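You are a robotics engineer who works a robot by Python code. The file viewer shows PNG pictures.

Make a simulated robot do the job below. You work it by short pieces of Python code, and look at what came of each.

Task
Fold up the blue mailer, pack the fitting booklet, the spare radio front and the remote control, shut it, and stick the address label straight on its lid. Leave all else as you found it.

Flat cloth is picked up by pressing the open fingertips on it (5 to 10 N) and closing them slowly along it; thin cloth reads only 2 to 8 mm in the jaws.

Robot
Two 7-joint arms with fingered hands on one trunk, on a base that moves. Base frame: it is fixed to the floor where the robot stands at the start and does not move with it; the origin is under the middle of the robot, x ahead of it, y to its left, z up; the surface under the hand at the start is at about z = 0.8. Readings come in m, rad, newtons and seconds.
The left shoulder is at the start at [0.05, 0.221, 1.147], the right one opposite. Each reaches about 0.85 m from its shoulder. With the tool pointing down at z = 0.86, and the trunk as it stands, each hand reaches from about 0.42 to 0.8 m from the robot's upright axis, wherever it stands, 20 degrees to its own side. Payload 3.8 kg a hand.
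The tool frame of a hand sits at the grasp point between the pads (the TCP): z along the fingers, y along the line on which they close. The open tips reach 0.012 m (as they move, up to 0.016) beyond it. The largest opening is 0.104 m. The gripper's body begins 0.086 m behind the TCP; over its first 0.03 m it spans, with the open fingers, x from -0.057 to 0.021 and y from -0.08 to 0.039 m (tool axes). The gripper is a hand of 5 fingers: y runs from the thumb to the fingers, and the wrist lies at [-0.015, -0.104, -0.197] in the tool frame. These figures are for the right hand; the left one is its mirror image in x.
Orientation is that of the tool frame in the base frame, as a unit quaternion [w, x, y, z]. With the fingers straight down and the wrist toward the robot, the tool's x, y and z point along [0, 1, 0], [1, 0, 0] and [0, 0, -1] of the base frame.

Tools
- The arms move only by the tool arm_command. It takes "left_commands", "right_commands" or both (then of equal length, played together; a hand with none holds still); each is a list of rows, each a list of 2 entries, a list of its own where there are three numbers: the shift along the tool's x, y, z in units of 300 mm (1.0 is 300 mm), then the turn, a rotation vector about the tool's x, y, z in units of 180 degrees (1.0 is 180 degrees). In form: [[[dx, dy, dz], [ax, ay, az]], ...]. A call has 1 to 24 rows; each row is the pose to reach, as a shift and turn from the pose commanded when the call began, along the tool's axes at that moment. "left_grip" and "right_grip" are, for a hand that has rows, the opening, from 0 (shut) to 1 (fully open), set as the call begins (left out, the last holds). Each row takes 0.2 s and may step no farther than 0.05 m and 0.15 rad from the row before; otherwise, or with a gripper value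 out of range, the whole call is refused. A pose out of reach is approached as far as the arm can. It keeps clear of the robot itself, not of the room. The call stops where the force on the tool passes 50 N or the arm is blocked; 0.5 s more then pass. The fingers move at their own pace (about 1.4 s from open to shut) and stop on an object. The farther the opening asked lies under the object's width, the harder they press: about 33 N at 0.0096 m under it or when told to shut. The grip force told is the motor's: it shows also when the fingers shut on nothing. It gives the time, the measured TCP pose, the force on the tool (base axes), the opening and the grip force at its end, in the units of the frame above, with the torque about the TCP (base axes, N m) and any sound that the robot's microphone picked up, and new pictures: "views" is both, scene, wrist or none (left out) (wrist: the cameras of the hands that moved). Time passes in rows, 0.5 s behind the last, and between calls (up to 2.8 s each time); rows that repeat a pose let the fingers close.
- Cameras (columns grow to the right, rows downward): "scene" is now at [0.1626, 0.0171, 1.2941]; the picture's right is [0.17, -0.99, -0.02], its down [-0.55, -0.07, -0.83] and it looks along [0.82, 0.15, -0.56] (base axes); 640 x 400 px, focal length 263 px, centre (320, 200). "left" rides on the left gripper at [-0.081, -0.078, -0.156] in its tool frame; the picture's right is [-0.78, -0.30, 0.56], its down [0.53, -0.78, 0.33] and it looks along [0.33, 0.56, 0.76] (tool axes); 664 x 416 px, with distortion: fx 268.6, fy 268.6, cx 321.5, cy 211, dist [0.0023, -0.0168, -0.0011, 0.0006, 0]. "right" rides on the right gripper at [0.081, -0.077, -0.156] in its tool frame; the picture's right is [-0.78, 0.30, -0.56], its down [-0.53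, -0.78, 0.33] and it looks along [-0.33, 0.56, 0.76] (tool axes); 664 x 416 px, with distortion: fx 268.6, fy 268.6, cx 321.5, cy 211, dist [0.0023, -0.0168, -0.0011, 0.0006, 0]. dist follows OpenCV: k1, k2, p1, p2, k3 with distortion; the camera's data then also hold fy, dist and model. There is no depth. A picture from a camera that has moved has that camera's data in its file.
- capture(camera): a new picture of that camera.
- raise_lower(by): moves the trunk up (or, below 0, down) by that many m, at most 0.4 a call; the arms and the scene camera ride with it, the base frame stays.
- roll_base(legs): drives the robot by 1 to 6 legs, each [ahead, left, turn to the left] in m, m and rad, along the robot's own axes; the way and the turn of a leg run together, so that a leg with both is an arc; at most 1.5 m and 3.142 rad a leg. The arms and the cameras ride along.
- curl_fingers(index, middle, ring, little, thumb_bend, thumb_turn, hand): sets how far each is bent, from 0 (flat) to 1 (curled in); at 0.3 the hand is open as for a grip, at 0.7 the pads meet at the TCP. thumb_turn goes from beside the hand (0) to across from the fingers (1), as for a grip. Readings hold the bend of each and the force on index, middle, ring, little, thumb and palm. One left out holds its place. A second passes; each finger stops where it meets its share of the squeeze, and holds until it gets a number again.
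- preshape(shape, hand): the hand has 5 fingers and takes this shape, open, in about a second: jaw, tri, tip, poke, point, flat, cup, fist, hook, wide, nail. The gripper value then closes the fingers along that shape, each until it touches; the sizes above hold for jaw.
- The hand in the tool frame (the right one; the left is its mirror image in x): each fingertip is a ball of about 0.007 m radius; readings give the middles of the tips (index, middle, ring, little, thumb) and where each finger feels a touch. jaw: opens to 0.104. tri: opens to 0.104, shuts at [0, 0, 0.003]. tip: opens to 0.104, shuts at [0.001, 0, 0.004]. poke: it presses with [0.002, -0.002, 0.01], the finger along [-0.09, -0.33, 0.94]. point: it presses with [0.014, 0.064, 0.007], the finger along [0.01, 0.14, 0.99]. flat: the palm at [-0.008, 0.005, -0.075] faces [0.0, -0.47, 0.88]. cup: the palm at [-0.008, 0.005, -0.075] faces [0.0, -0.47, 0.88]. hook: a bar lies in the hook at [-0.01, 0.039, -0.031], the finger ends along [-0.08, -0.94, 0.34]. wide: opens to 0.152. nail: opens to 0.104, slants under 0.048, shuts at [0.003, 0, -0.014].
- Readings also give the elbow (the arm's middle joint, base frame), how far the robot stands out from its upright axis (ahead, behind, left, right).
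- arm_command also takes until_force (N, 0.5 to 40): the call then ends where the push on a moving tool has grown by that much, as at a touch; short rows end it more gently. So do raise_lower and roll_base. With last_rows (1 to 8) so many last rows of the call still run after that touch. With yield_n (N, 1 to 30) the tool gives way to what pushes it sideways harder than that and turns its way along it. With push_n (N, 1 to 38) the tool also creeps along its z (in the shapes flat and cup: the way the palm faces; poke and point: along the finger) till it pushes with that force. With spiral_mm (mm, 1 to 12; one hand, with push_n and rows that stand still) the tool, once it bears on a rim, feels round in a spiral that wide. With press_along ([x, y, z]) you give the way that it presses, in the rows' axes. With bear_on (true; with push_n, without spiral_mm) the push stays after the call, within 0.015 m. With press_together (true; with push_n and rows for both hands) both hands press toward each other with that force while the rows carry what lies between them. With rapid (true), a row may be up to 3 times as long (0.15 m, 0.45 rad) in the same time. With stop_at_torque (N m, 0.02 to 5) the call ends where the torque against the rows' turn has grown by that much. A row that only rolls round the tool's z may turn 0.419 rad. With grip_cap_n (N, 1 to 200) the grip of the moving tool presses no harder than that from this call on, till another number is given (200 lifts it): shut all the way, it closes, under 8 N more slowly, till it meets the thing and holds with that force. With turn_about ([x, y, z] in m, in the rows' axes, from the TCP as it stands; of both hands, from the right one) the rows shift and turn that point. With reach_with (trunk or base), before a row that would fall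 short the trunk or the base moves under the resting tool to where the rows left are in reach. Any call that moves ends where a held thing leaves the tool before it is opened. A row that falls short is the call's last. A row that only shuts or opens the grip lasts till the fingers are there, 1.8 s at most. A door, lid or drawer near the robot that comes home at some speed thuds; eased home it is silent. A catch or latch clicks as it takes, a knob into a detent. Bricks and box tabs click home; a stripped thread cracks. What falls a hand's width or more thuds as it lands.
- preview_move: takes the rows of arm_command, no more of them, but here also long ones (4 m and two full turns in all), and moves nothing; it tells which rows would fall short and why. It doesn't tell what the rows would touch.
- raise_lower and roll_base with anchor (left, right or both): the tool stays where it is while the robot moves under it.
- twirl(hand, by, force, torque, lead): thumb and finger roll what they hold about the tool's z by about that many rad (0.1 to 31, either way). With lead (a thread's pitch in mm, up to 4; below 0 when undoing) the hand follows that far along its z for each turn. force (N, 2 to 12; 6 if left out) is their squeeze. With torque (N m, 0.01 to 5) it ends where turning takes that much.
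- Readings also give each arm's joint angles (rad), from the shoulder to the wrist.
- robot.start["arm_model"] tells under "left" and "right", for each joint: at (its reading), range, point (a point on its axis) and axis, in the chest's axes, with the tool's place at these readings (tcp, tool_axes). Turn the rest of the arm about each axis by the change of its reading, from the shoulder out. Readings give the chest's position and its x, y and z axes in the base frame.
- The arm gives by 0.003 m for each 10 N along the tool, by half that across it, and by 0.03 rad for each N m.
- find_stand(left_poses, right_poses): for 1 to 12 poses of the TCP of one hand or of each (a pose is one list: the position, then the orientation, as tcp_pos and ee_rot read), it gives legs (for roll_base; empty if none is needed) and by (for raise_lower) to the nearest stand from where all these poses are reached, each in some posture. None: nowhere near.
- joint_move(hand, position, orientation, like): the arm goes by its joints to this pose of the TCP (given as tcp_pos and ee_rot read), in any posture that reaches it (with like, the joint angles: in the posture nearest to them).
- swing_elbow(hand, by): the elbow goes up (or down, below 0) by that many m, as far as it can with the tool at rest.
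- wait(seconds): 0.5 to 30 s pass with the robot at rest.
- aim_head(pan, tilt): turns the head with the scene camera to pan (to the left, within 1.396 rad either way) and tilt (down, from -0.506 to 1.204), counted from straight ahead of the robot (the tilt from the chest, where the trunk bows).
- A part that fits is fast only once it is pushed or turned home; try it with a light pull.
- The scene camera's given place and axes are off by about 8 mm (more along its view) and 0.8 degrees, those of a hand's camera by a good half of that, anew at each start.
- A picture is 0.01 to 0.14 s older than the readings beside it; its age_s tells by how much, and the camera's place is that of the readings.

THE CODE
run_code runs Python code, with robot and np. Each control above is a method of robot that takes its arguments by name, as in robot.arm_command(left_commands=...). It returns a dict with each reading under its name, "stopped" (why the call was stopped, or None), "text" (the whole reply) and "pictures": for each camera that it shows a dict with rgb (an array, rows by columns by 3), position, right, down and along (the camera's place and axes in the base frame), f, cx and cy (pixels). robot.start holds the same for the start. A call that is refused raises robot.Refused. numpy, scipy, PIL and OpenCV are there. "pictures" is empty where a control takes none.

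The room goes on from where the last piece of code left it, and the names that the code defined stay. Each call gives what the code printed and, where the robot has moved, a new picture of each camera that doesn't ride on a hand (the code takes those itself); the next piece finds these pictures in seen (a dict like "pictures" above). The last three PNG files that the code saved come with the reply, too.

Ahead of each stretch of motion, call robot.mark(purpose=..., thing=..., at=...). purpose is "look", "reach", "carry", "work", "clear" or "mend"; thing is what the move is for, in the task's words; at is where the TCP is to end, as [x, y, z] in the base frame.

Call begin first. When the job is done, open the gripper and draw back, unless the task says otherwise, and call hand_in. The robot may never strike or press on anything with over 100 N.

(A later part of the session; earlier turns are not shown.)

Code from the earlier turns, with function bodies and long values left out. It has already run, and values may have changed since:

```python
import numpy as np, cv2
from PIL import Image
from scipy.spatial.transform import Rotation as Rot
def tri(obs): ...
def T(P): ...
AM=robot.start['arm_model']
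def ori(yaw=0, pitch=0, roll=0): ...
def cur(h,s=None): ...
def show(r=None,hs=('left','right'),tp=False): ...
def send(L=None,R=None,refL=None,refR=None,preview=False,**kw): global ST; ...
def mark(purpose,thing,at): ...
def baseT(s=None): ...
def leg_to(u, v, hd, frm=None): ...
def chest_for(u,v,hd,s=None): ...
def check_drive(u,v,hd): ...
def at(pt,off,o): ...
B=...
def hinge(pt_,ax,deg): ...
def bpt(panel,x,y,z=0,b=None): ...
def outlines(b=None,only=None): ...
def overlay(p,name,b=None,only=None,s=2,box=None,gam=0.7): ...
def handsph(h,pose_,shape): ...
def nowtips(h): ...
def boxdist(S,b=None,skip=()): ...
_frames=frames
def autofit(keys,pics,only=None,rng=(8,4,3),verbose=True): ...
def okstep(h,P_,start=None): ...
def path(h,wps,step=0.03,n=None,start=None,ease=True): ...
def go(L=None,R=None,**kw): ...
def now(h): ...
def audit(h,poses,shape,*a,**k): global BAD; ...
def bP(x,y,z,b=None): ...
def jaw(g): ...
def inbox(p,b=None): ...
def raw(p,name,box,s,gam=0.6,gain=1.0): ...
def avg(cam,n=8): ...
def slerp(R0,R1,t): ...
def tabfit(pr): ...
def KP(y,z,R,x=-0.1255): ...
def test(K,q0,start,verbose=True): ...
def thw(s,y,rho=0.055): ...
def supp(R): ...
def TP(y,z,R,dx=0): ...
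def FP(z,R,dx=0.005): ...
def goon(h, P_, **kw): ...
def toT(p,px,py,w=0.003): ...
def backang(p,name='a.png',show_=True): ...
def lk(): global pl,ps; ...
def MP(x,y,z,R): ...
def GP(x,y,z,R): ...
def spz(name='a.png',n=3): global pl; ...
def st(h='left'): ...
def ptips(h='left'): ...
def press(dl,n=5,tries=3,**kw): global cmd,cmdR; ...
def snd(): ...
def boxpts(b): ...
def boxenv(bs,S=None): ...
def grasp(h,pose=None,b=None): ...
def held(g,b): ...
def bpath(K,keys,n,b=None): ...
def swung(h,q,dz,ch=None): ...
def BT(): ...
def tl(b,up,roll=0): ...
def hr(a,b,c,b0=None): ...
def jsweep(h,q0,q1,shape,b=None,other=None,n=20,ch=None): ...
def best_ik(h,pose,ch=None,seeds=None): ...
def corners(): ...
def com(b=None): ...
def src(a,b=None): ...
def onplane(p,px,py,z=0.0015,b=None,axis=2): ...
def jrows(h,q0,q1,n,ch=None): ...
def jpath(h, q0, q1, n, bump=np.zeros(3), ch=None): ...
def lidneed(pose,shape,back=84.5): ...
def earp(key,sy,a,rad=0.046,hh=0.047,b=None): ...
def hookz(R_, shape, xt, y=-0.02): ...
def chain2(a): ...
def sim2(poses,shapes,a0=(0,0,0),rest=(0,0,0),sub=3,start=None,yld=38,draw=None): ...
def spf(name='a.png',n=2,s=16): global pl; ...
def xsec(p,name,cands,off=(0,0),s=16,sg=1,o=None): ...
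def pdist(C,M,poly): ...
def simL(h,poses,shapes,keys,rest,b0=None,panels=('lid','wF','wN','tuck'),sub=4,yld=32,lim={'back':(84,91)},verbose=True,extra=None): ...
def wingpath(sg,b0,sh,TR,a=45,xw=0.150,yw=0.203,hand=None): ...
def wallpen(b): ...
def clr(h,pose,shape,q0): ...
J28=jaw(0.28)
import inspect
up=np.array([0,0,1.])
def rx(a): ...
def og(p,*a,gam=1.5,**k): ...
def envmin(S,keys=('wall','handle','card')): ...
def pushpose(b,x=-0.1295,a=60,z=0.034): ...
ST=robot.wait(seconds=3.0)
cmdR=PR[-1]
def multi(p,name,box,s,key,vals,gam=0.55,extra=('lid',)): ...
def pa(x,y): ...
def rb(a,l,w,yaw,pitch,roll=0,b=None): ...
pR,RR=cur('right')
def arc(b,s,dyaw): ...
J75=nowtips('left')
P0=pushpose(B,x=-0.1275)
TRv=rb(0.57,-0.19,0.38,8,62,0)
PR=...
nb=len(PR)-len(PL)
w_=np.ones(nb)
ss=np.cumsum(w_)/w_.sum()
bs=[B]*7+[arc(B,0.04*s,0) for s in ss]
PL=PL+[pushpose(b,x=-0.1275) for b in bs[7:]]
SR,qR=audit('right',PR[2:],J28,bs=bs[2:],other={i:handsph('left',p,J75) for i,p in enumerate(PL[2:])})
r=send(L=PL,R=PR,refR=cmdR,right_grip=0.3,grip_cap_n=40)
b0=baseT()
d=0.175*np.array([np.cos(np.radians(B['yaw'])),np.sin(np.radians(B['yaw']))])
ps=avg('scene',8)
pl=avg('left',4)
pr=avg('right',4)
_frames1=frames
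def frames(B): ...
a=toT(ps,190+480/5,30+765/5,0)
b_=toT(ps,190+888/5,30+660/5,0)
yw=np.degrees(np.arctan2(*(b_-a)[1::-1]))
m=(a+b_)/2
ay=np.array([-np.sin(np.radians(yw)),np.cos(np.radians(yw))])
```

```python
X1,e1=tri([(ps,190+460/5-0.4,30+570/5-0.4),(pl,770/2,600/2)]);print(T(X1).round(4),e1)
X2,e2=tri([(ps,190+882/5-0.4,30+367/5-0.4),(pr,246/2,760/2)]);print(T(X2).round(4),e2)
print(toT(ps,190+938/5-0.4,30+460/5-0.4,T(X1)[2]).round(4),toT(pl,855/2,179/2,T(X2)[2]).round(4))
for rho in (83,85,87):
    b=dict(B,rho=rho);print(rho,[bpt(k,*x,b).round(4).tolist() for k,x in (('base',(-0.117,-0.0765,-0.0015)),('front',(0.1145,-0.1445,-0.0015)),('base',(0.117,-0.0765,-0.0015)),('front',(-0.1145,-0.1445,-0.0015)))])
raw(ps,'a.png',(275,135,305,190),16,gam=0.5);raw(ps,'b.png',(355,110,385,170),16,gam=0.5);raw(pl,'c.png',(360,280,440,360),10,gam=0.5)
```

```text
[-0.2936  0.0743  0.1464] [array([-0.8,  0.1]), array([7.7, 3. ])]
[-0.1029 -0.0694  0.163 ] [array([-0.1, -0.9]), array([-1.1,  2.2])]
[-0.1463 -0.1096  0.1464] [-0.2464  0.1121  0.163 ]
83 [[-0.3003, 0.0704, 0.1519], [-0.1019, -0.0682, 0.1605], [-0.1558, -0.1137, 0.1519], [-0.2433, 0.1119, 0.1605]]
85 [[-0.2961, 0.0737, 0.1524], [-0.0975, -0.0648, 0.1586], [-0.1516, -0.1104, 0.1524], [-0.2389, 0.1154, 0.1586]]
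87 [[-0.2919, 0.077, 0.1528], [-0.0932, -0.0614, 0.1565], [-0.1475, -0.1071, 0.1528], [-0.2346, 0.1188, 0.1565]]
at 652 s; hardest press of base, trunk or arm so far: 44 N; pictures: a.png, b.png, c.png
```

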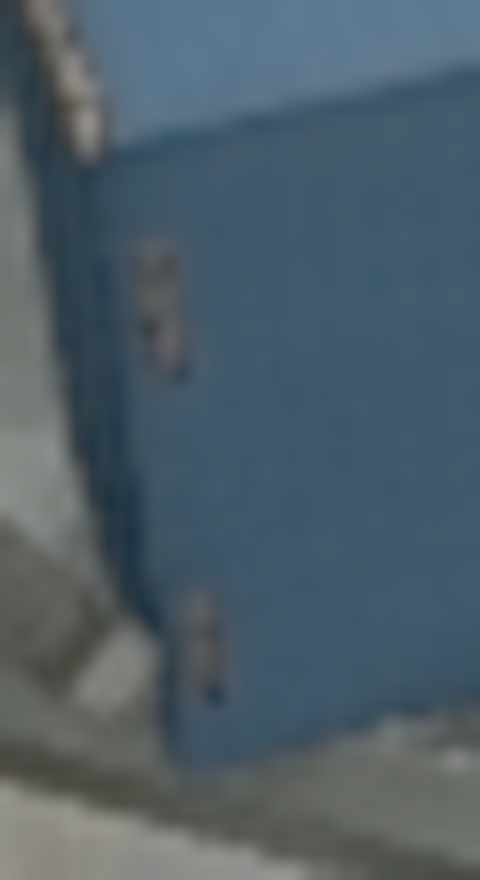

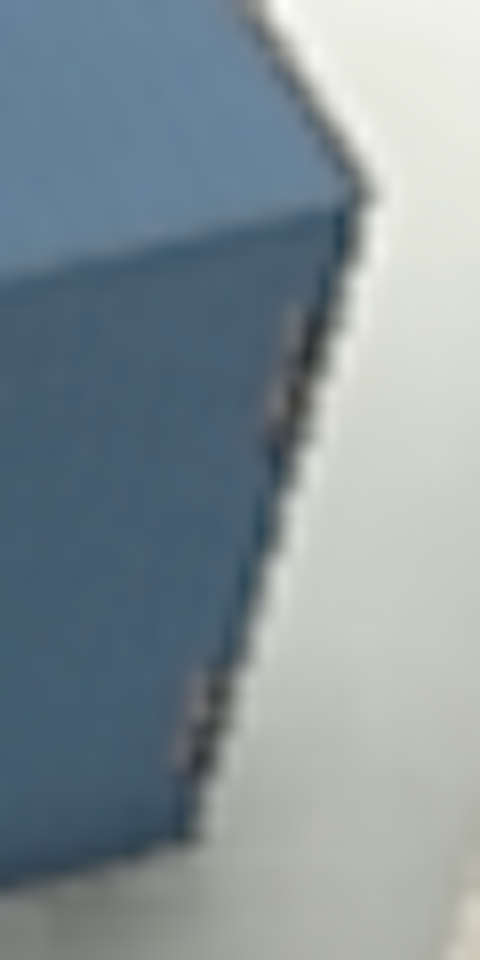

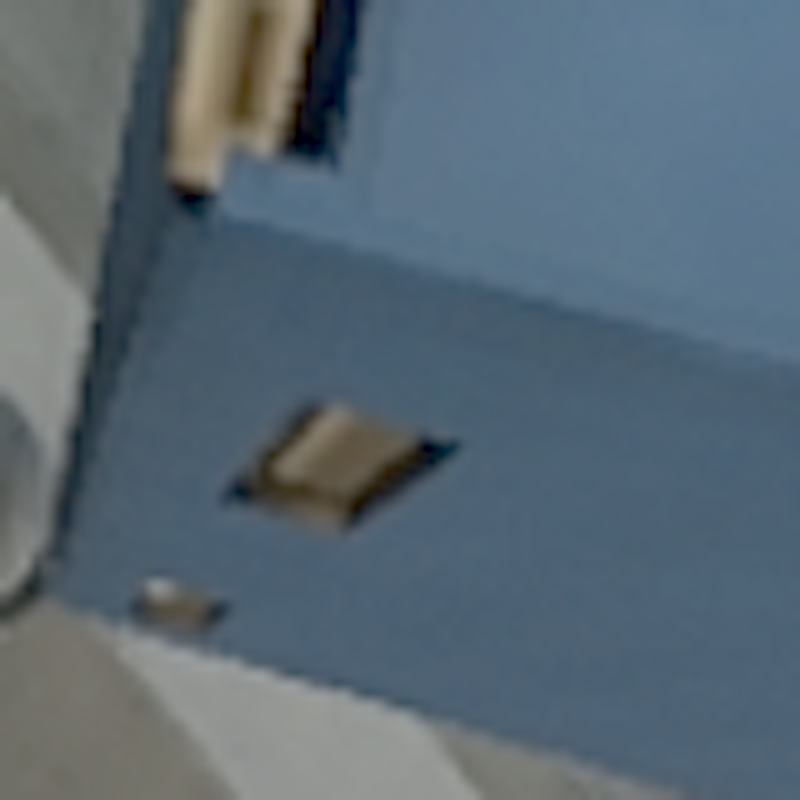

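```python
B.update(rho=85,front=86,back=85,lid=0,yaw=-51.7,u=-0.2725,v=-0.0572)
print([bpt(k,*x).round(4).tolist() for k,x in (('base',(-0.117,-0.0765,-0.0015)),('front',(0.1145,-0.1445,-0.0015)),('base',(0.117,-0.0765,-0.0015)),('front',(-0.1145,-0.1445,-0.0015)))])
print(np.round(AM['left']['range'],2).tolist())
SX=np.array([-1,1,1]);XG=-0.036
def LG(b,p,y,z,g,x=XG,roll=3):   # index tip at (x+0.006,y,z) of the box, hand pitch p
    return at(bP(x+0.006,y,z,b),jaw(g)[0]*SX,ori(90+b['yaw'],p,roll))
def dist(pose,g,b,keys=('base','front','sN','s1N','s2N','lid','wN','back')):
    S=handsph('left',pose,jaw(g));D=boxdist(S,b,());return {k:D[k] for k in keys if k in D and D[k][0]<0.02}
for g in (0.92,0.75,0.7,0.65,0.6):
    P_=(bP(XG,-0.0685,0.0325),ori(90+B['yaw'],0,3));print(g,dist(P_,g,B),[(inbox(P_[0]+P_[1]@(t*SX))*1000).round().tolist() for t in jaw(g)])
import matplotlib
```

```text
[[-0.2954, 0.0738, 0.1524], [-0.097, -0.0645, 0.1634], [-0.1504, -0.1099, 0.1524], [-0.2389, 0.1152, 0.1634]]
[[-1.15, 2.97], [-0.4, 2.57], [-2.57, 2.57], [0.03, 2.51], [-2.86, 2.86], [-2.01, 2.01], [-3.0, 3.0]]
0.92 {'base': (0.013, 'thumbtip'), 'front': (0.01, 'f3tip')} [[-30.0, -60.0, 87.0], [-47.0, -60.0, 87.0], [-64.0, -65.0, 88.0], [-78.0, -84.0, 87.0], [-36.0, -71.0, -23.0]]
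0.75 {'base': (0.005, 'thumbtip'), 'front': (0.002, 'f3tip')} [[-30.0, -61.0, 78.0], [-47.0, -61.0, 78.0], [-64.0, -66.0, 79.0], [-78.0, -84.0, 79.0], [-36.0, -70.0, -15.0]]
0.7 {'base': (0.002, 'thumbtip'), 'front': (0.0, 'f3tip')} [[-30.0, -61.0, 76.0], [-47.0, -61.0, 76.0], [-64.0, -66.0, 77.0], [-78.0, -84.0, 77.0], [-36.0, -70.0, -12.0]]
0.65 {'base': (-0.0, 'thumbtip'), 'front': (-0.002, 'f3tip')} [[-30.0, -61.0, 73.0], [-47.0, -62.0, 73.0], [-64.0, -66.0, 74.0], [-78.0, -84.0, 75.0], [-36.0, -70.0, -10.0]]
0.6 {'base': (-0.003, 'thumbtip'), 'front': (-0.004, 'f3tip')} [[-30.0, -61.0, 70.0], [-47.0, -62.0, 70.0], [-64.0, -67.0, 71.0], [-78.0, -84.0, 72.0], [-36.0, -70.0, -7.0]]
Traceback (most recent call last):
  File "code429", line 11, in <module>
    import matplotlib
ModuleNotFoundError: No module named 'matplotlib'
at 652 s; hardest press of base, trunk or arm so far: 44 N; pictures: none, as the robot has not moved
```

```python
def side(items,name,org,yaw,sc=1500,size=(430,470),h='left'):
    ay=np.array([-np.sin(np.radians(yaw)),np.cos(np.radians(yaw)),0]);ims=[]
    for b,pose,sh in items:
        im=np.full((size[1],size[0],3),255,np.uint8)
        def px(P): P=np.atleast_2d(P);return np.stack([size[0]/2+((P-org)@ay)*sc,size[1]-20-P[:,2]*sc],1).round().astype(np.int32)
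        cv2.line(im,(0,size[1]-20),(size[0],size[1]-20),(0,0,0),1)
        for k,o_ in outlines(b,['base','front','back','lid','tuck','wN','sN']).items(): cv2.polylines(im,[px(np.array(o_))],False,(0,0,255) if k not in('wN','sN') else (170,170,255),3 if k not in('wN','sN') else 1)
        for c,r_,n in handsph(h,pose,sh): cv2.circle(im,tuple(int(a) for a in px(c)[0]),int(r_*sc),(255,0,0) if n.startswith(('f0','thumb')) else (0,160,0) if n.startswith('f3') else (150,150,150),1,cv2.LINE_AA)
        ims.append(im)
    while len(ims)%3: ims.append(np.full_like(ims[0],255))
    Image.fromarray(np.vstack([np.hstack(ims[i:i+3]) for i in range(0,len(ims),3)])).save(name)
G0=(bP(XG,-0.061,0.033),ori(90+B['yaw'],0,3));g0=grasp('left',G0)
for g in (0.7,0.65,0.6,0.55): print(g,dist(G0,g,B))
def bb(rho): return dict(B,rho=rho)
it=[(B,G0,jaw(0.62)),(bb(52),held(g0,bb(52)),jaw(0.62))]
K2=[(50,22,-0.060,0.066,0.88),(48,0,-0.066,0.060,0.88),(46,-22,-0.0695,0.050,0.88),(45,-24,-0.0705,0.044,0.05)]
for rho,p,y,z,g in K2:
    P_=LG(bb(rho),p,y,z,g);it.append((bb(rho),P_,jaw(g)));print(rho,dist(P_,g,bb(rho)))
side(it,'a.png',bP(0,0.02,0,dict(B,rho=0)),B['yaw'])
```

```text
0.7 {'base': (0.002, 'thumbtip'), 'front': (0.0, 'f3tip')}
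0.65 {'base': (-0.001, 'thumbtip'), 'front': (-0.002, 'f3tip')}
0.6 {'base': (-0.004, 'thumbtip'), 'front': (-0.003, 'f3tip')}
0.55 {'base': (-0.006, 'thumbtip'), 'front': (-0.004, 'f3tip')}
50 {'front': (-0.004, 'f3tip')}
48 {'front': (-0.004, 'f1')}
46 {'front': (-0.007, 'f3tip')}
45 {'front': (-0.006, 'f3tip')}
at 652 s; hardest press of base, trunk or arm so far: 44 N; pictures: a.png
```

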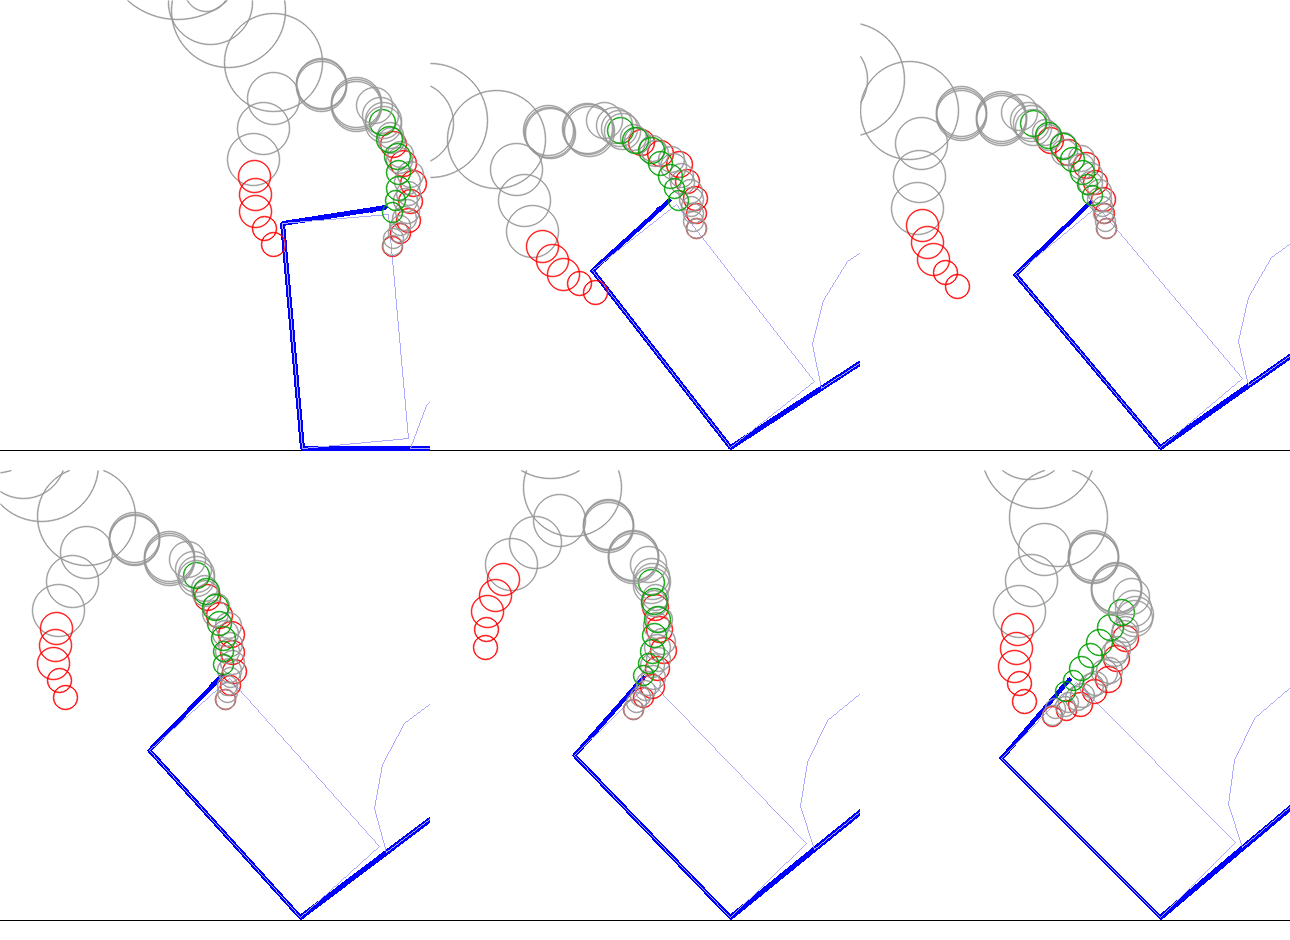

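```python
ax=np.array([np.cos(np.radians(B['yaw'])),np.sin(np.radians(B['yaw'])),0]);ay=np.cross(up,ax)
RG=ori(90+B['yaw'],-6,0);G0=(bP(XG,-0.061,0.033),RG);print(dist(G0,0.65,B),[(inbox(G0[0]+G0[1]@(t*SX))*1000).round().tolist() for t in jaw(0.65)])
p0,R0=cur('left')
PA=path('left',[(p0-0.025*ax+0.05*up,R0),(p0-0.02*ax+0.14*up,slerp(R0,RG,0.35)),(G0[0]-0.045*ax+0.075*up,slerp(R0,RG,0.8)),(G0[0]+0.045*up,RG),G0],step=0.036)
print(len(PA));S,q=audit('left',PA,jaw(0.92),other=now('right'),lim=0.025)
d=np.array([0.088,0.072]);b0=baseT();ch2=chest_for(b0[0]+d[0],b0[1]+d[1],b0[2]);b2=dict(B,u=B['u']+d[0],v=B['v']+d[1]);boxenv([b2])
g0=grasp('left',G0);SR2=[(c+np.r_[d,0],r_,n) for c,r_,n in now('right')]
bs=[dict(b2,rho=r_) for r_ in (80,73,66,59,54)];P_=[held(g0,b) for b in bs]
for rho,p,y,z,g in [(52,10,-0.060,0.064,0.75),(49,-6,-0.066,0.058,0.75),(46,-20,-0.069,0.050,0.75),(45,-22,-0.0705,0.044,0.05),(30,-18,-0.0705,0.044,0.05),(15,-14,-0.0705,0.044,0.05),(0,-10,-0.0705,0.044,0.05)]:
    bs.append(dict(b2,rho=rho));P_.append(LG(bs[-1],p,y,z,g,roll=0))
S,q=audit('left',P_,jaw(0.4),bs=bs,ch=ch2,q0=q,other=SR2,skip=('front','base'));print([np.round(s[0],2) for s in S if s[2]=='elbow']);boxenv(bs,SR2)
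```

```text
{'base': (-0.001, 'thumbtip'), 'front': (0.002, 'thumbtip')} [[-30.0, -50.0, 73.0], [-47.0, -49.0, 72.0], [-64.0, -53.0, 74.0], [-79.0, -70.0, 76.0], [-36.0, -67.0, -9.0]]
11
left err 0.000 {'base': (0.01, 'thumbtip', 0), 'front': (0.012, 'f0tip', 9), 'eBN': (0.014, 'thumbtip', 0), 'sN': (0.01, 'thumbtip', 0), 's2N': (0.016, 'thumbtip', 0)} min|j6| 1.31 limit j6 0.26 q [ 1.08  0.05 -0.82  1.15  0.26 -1.58  0.99]
box {'rib': (0.156, 0), 'post': (0.062, 0), 'wall': (0.052, 0), 'handle': (0.234, 0), 'card': (0.203, 0)}
left err 0.000 {'handle': (0.034, 'elbow', 3), 'other': (0.029, 'wrist', 'cam', 6)} min|j6| 1.60 limit j6 0.04 q [ 0.68  0.11 -0.96  1.66  0.1  -1.78  1.25]
[array([-0.58,  0.16,  0.18])]
box {'rib': (0.051, 11), 'post': (0.062, 2), 'wall': (0.053, 0), 'handle': (0.228, 8), 'card': (0.157, 10), 'arm': (0.151, 11)}
at 652 s; hardest press of base, trunk or arm so far: 44 N; pictures: none, as the robot has not moved
```

```python
mark('mend','blue mailer',G0[0])
r=go(L=PA,left_grip=0.92);st('left')
r=send(L=[G0]*4,refL=G0,left_grip=0,grip_cap_n=7);cmd=G0;show(hs=('left',));st('left');snd()
ps=avg('scene',2);pl=avg('left',2)
overlay(ps,'a.png',s=4,box=(190,30,420,220),only=['base','front']);overlay(pl,'b.png',s=2,only=['base','front','lid','tuck','wF'])
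```

```text
tips [[-29.1, -46.3, 84.6], [-46.0, -46.4, 84.8], [-63.2, -50.6, 85.2], [-77.6, -68.6, 89.4], [-34.3, -68.8, -23.8]]
touch []
t 657.4 stopped: None []
  left [-0.2173  0.0307  0.14  ] [38.4 -5.8  0.2] F [ 0.4 -0.5  0.7] gap 0.055 ff [0.0, 0.3, 1.4, 0.6, 1.8, 0.0] elb [-0.59  0.11  0.28] [('left_mean force', [0.31, 0.01, 0.38]), ('left_touch', [None, [0.0112, 0.0327, -0.02], [0.0314, 0.0346, -0.0196], [0.0425, 0.032, -0.0226], [-0.0001, -0.0366, -0.0005]])]
tips [[-28.7, -50.8, 67.3], [-46.3, -53.2, 51.8], [-62.0, -55.3, 56.9], [-77.2, -65.1, 75.6], [-33.9, -66.2, -10.4]]
touch [None, [-46.0, -74.7, 67.7], [-66.2, -74.0, 69.5], [-77.3, -77.5, 67.5], [-34.6, -68.5, -4.0]]
['t: 657.4', 'hardest press of base, trunk or arm so far: 44 N', 'stops so far: 1']
at 657 s; hardest press of base, trunk or arm so far: 44 N; pictures: scene, a.png, b.png
```

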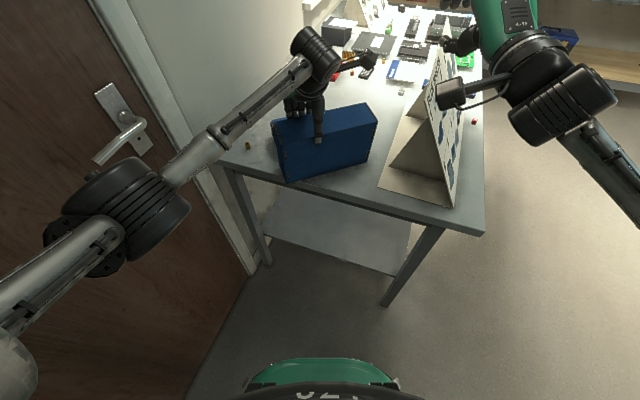

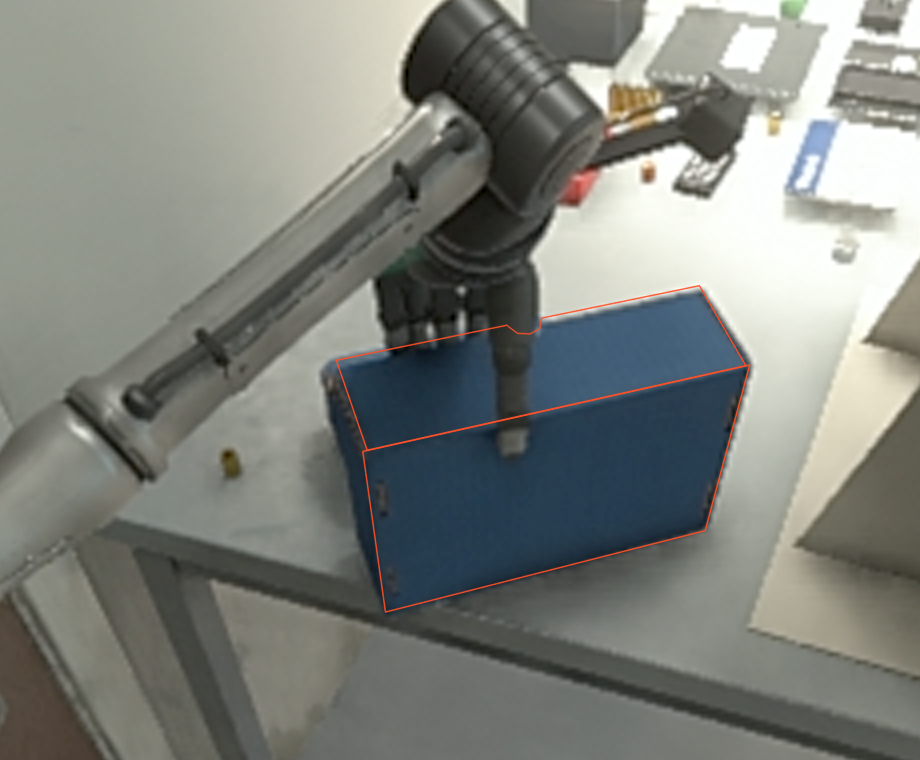

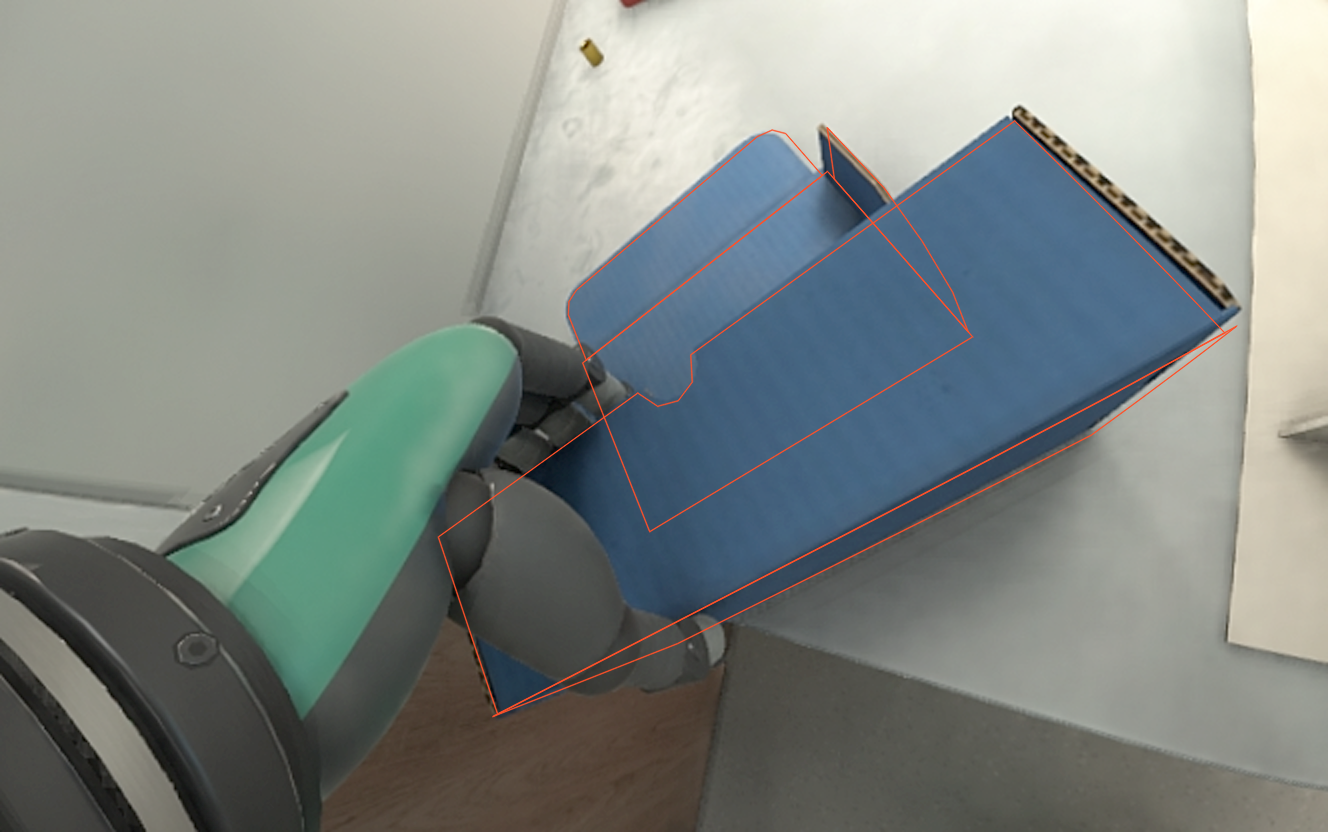

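```python
g0=grasp('left');b0=baseT();d=np.array([0.10,0.052]);check_drive(b0[0]+d[0],b0[1]+d[1],b0[2])
mark('mend','blue mailer',cur('left')[0]+np.r_[d,0])
ST=robot.roll_base(legs=[leg_to(b0[0]+d[0],b0[1]+d[1],b0[2])]);show();snd();print(baseT())
d=baseT()[:2]-b0[:2];B['u']+=d[0];B['v']+=d[1]
ps=avg('scene',3);pl=avg('left',2)
autofit(['u','v','yaw'],[ps,pl],rng=(8,5,3),only=['base','front','tuck']);st('left')
overlay(ps,'a.png',s=4,box=(190,30,420,220),only=['base','front','tuck']);overlay(pl,'b.png',s=2,only=['base','front','lid','tuck','wF'])
```

```text
left {'wall': (0.132, 'elbow', np.float64(1.0)), 'handle': (0.076, 'elbow', np.float64(1.0)), 'card': (0.104, 'cam', np.float64(0.0)), 'table': (0.196, 'knuckle', np.float64(0.0))}
right {'wall': (0.463, 'cam', np.float64(1.0)), 'handle': (0.448, 'cam', np.float64(1.0)), 'card': (0.068, 'wrist', np.float64(1.0)), 'table': (0.239, 'elbow', np.float64(1.0))}
t 659.3 stopped: None []
  left [-0.1176  0.0843  0.139 ] [38.5 -6.1  0.2] F [-0.5 -0.1  0.7] gap 0.0507 ff [2.3, 3.3, 1.4, 0.2, 8.1, 0.0] elb [-0.49  0.16  0.29] [('left_touch', [[-0.0071, 0.0352, -0.0217], [0.0112, 0.034, -0.0205], [0.0278, 0.0328, -0.0214], None, [-0.0002, -0.0344, -0.001]])]
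  right [-0.0962 -0.1314  0.3802] [27.9 62.   0.1] F [ 0.6 -0.1  0.4] gap 0.0322 ff [0.1, 0.1, 0.1, 0.1, 0.0, 0.0] elb [-0.42 -0.52  0.24] []
['t: 659.3', 'hardest press of base, trunk or arm so far: 44 N', 'stops so far: 1']
[-0.69693012 -0.146849   19.72002722]
{'u': -0.1699, 'v': -0.002, 'yaw': -50.7} n [65, 44] med 0.73
tips [[-27.3, -50.6, 60.8], [-44.5, -54.1, 47.4], [-61.3, -54.8, 53.7], [-76.3, -64.4, 74.2], [-34.2, -65.0, -10.9]]
touch [[-26.0, -74.9, 67.8], [-44.3, -73.9, 66.6], [-60.9, -75.1, 65.9], None, [-33.9, -67.9, -4.4]]
at 659 s; hardest press of base, trunk or arm so far: 44 N; pictures: scene, a.png, b.png
```

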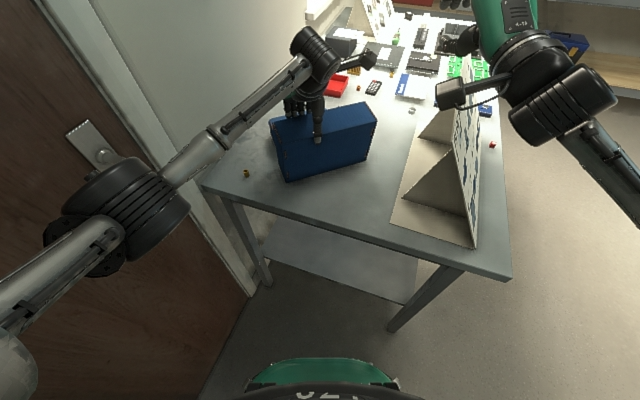

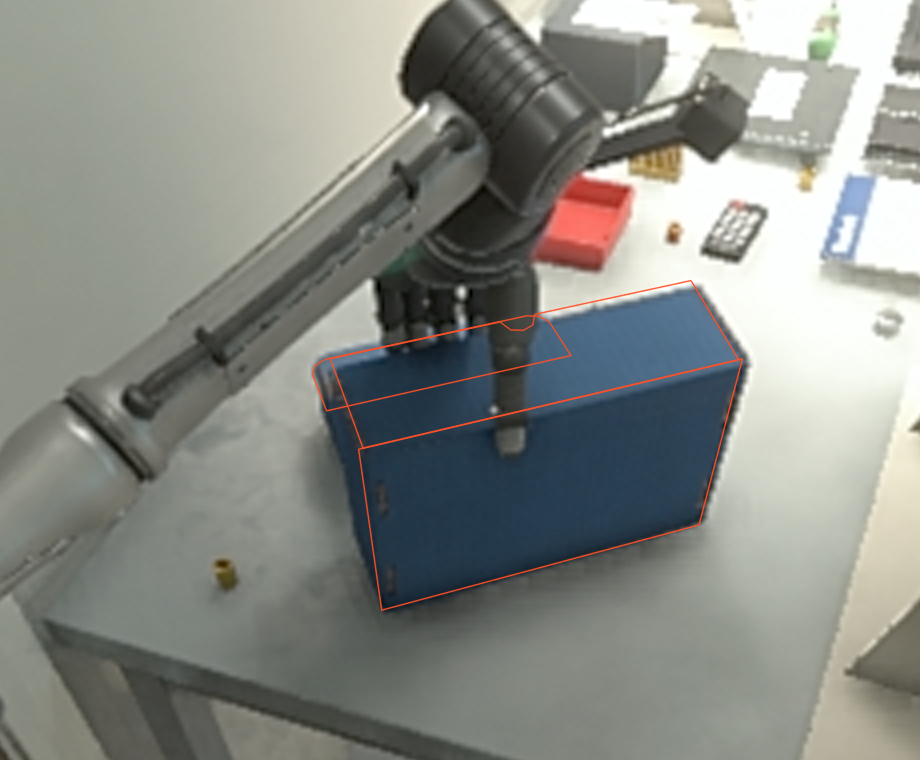

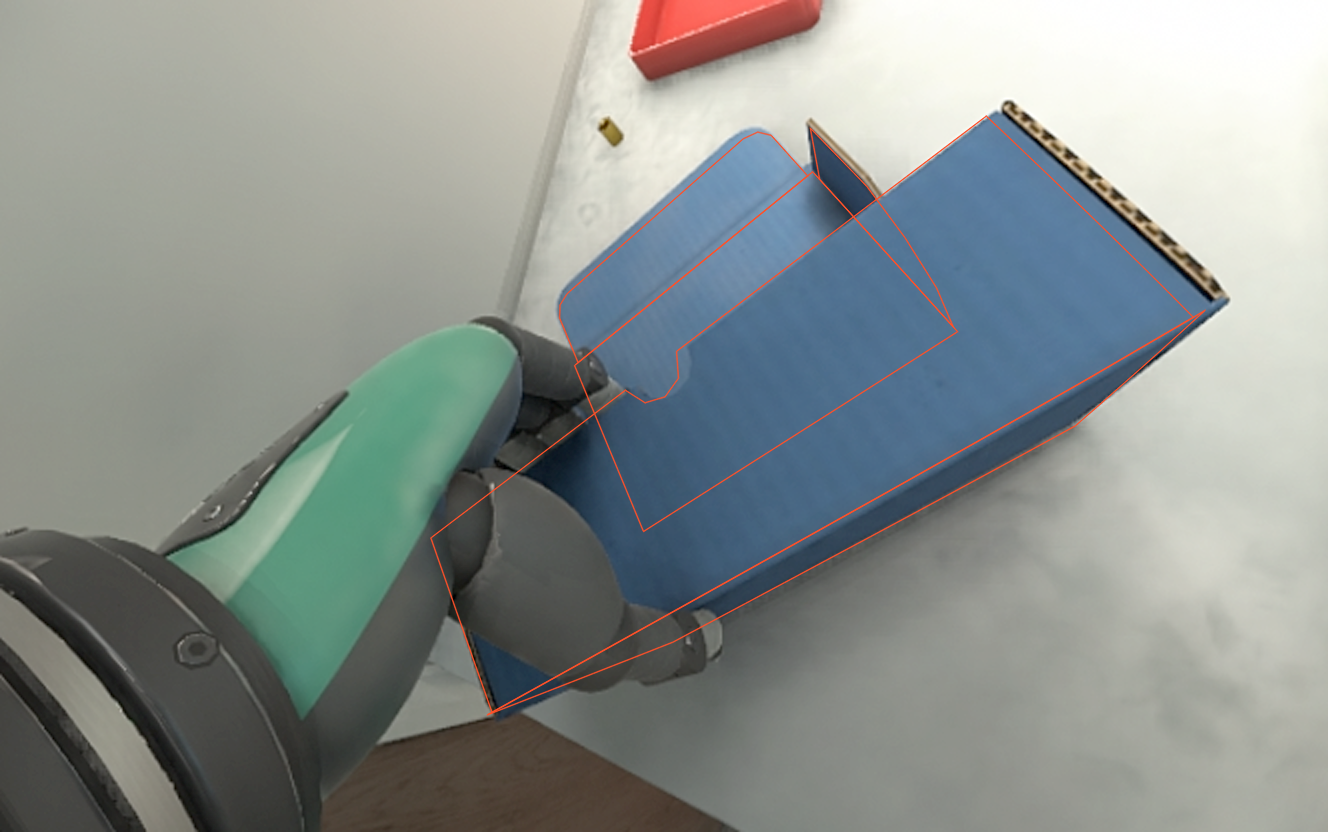

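```python
ax=np.array([np.cos(np.radians(B['yaw'])),np.sin(np.radians(B['yaw'])),0]);ay=np.cross(up,ax)
B['u']-=0.0025*ay[0];B['v']-=0.0025*ay[1];B['front']=89
g0=grasp('left');XG=g0[0][0];print(g0[0])
bs1=[dict(B,rho=r_) for r_ in (81,74.5,68,61.5,56)];A1=[held(g0,b) for b in bs1]
def LR(b,p,ty=0.046,tz=-0.02): return at(bP(XG,-0.076,0.068,b),[0,ty,tz],ori(90+b['yaw'],p,0))
K=[(54,22,0.040),(53,19,0.045),(52,12,0.046),(50,4,0.046),(48,-3.5,0.046),(46.5,-10,0.046),(45.5,-14,0.046)]
bs2=[dict(B,rho=r_) for r_,p,ty in K];A2=[LR(b,p,ty) for b,(r_,p,ty) in zip(bs2,K)]
bE=dict(B,rho=42);PE=LG(bE,-14,-0.0705,0.046,0.05,x=XG,roll=0)
A3=[(A2[-1][0]+(PE[0]-A2[-1][0])*s,PE[1]) for s in (0.28,0.52,0.76,1,1)]
print(okstep('left',A1),okstep('left',A2,A1[-1]),okstep('left',A3,A2[-1]))
S,q=audit('left',A1+A2+A3,jaw(0.6),bs=bs1+bs2+[bE]*5,other=now('right'),skip=('front','base'));assert not BAD
side([(bs1[-1],A1[-1],nowtips('left')),(bs2[1],A2[1],jaw(0.72)),(bs2[3],A2[3],jaw(0.72)),(bs2[-1],A2[-1],jaw(0.72)),(dict(B,rho=44),A3[1],jaw(0.37)),(bE,PE,jaw(0.05))],'a.png',bP(0,0.02,0,dict(B,rho=0)),B['yaw'])
send(L=A1+A2+A3,preview=True)
```

```text
[-0.03365655 -0.06012933  0.03166581]
True True True
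left err 0.000 {'handle': (0.04, 'elbow', 4), 'other': (0.029, 'wrist', 'cam', 10)} min|j6| 1.59 limit j6 0.10 q [ 0.98  0.1  -0.88  1.49  0.37 -1.85  1.17]
every row is in reach
left fingertips at the last pose, as now bent (base frame): [[0.561, 0.114, 0.929], [0.545, 0.129, 0.933], [0.549, 0.147, 0.934], [0.567, 0.165, 0.943], [0.49, 0.11, 0.947]]
at 659 s; hardest press of base, trunk or arm so far: 44 N; pictures: scene, a.png
```

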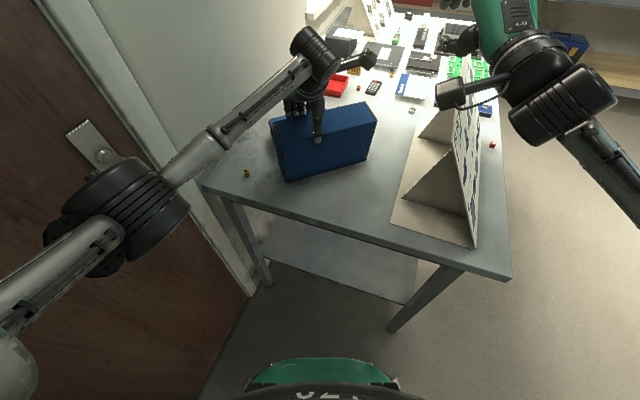

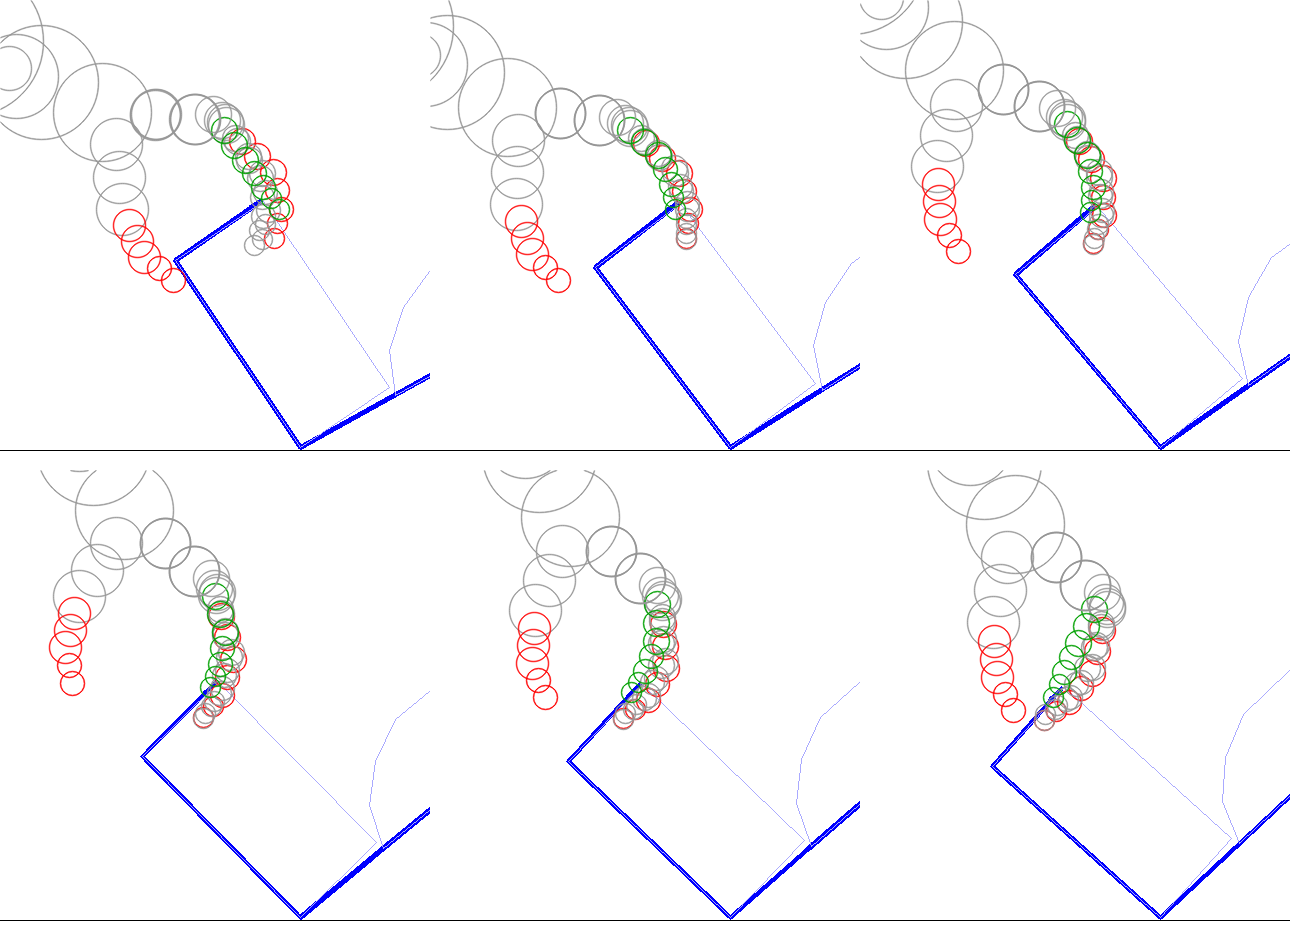

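```python
mark('mend','blue mailer',A2[-1][0])
r=go(L=A1);show(hs=('left',))
r=goon('left',A2,refL=A1[-1],left_grip=0.72);cmd=A2[-1];show(hs=('left',));snd()
B['rho']=45.5;ps=avg('scene',2);pl=avg('left',2);pr=avg('right',2)
autofit(['u','v','yaw','rho'],[ps,pl],rng=(12,8,5,3),only=['base','front','lid','tuck','sF']);st('left')
overlay(ps,'a.png',s=4,box=(190,30,420,220),only=['base','front','tuck','lid']);overlay(pl,'b.png',s=2,only=['base','front','lid','tuck','wF'])
```

```text
t 660.8 stopped: None []
  left [-0.1731  0.0404  0.1323] [38.7 23.1  0.6] F [-0.2  0.6  0. ] gap 0.0507 ff [2.8, 2.6, 1.0, 0.5, 7.7, 0.0] elb [-0.54  0.18  0.23] [('left_touch', [[-0.0079, 0.0353, -0.0217], [0.0112, 0.0341, -0.0222], [0.0299, 0.0332, -0.0227], [0.0445, 0.0317, -0.0258], [0.0006, -0.0355, -0.0013]])]
t 662.6 stopped: None []
  left [-0.2182  0.0022  0.1508] [ 39.3 -13.9  -0.1] F [ 0.1 -0.  -0.3] gap 0.0771 ff [0.2, 0.0, 0.0, 0.0, 0.0, 0.0] elb [-0.51  0.17  0.26] []
['t: 662.6', 'hardest press of base, trunk or arm so far: 44 N', 'stops so far: 1']
{'u': -0.1847, 'v': -0.0209, 'yaw': -47.2, 'rho': 50.5} n [121, 86] med 0.93
tips [[-31.5, -55.5, 52.4], [-48.6, -56.7, 52.2], [-65.0, -57.2, 56.7], [-79.6, -62.0, 69.2], [-42.8, -129.7, -1.0]]
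touch []
at 663 s; hardest press of base, trunk or arm so far: 44 N; pictures: scene, a.png, b.png
```

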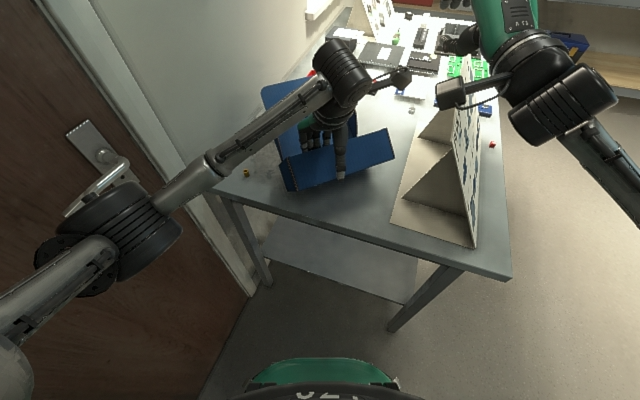

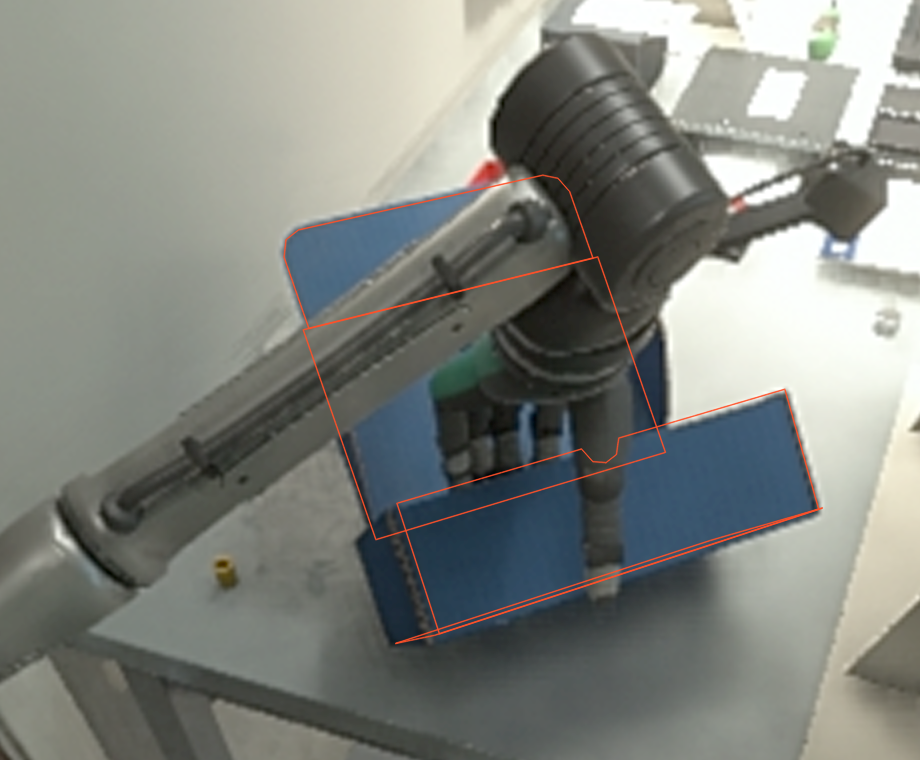

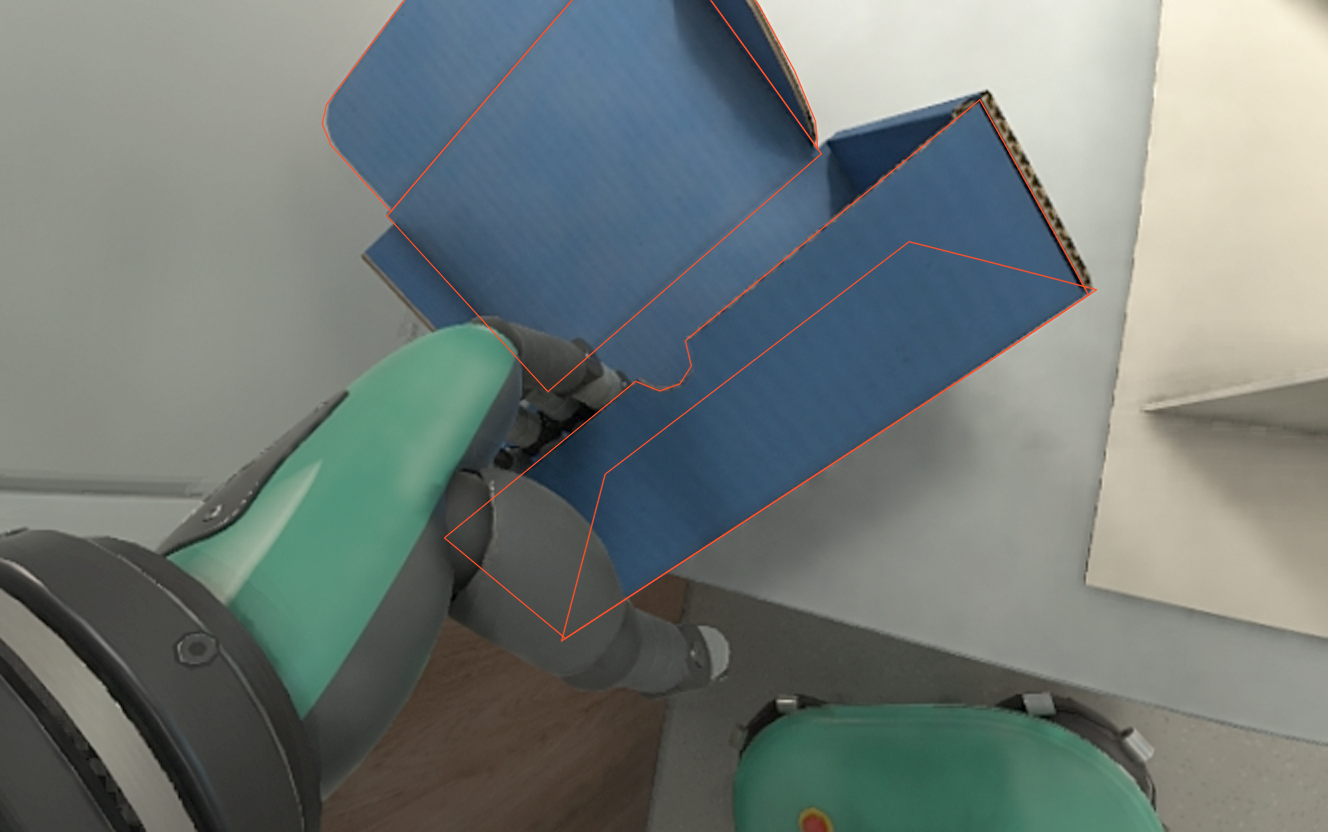

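```python
p0,R0=cur('left');XG=-0.037
bE=dict(B,rho=47);PE=at(bP(XG+0.006,-0.0685,0.043,bE),jaw(0.05)[0]*SX,ori(90+B['yaw']-2,-16,0));print((R0.T@(PE[0]-p0)).round(4))
A3=[(p0+(PE[0]-p0)*s,slerp(R0,PE[1],s)) for s in (0.28,0.52,0.76,1,1,1)]
mark('mend','blue mailer',PE[0])
r=goon('left',A3,left_grip=0,grip_cap_n=14);cmd=PE;show(hs=('left',));snd()
B['rho']=45;ps=avg('scene',2);pl=avg('left',2)
autofit(['u','v','yaw','rho','w'],[ps,pl],rng=(12,8,5,3),only=['base','front','lid','tuck','sF']);st('left')
overlay(ps,'a.png',s=4,box=(190,30,420,220),only=['base','front','tuck','lid']);overlay(pl,'b.png',s=2,only=['base','front','lid','tuck','wF'])
```

```text
[-0.0018  0.0124  0.005 ]
t 664.2 stopped: None []
  left [-0.2073  0.0078  0.1418] [ 40.6 -15.9   0.1] F [ 0.8  0.1 -0.4] gap 0.0359 ff [0.0, 0.0, 0.0, 0.2, 0.0, 0.1] elb [-0.5   0.18  0.28] [('left_mean force', [0.27, 0.14, 0.08])]
['t: 664.2', 'hardest press of base, trunk or arm so far: 44 N', 'stops so far: 1']
{'u': -0.1894, 'v': -0.0332, 'yaw': -41.4, 'rho': 53.4, 'w': -0.0034} n [147, 79] med 0.44
tips [[-31.5, -54.2, 49.1], [-49.2, -54.2, 50.3], [-64.5, -54.8, 55.5], [-78.1, -60.5, 66.1], [-44.7, -95.7, 19.0]]
touch []
at 665 s; hardest press of base, trunk or arm so far: 44 N; pictures: scene, a.png, b.png
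```

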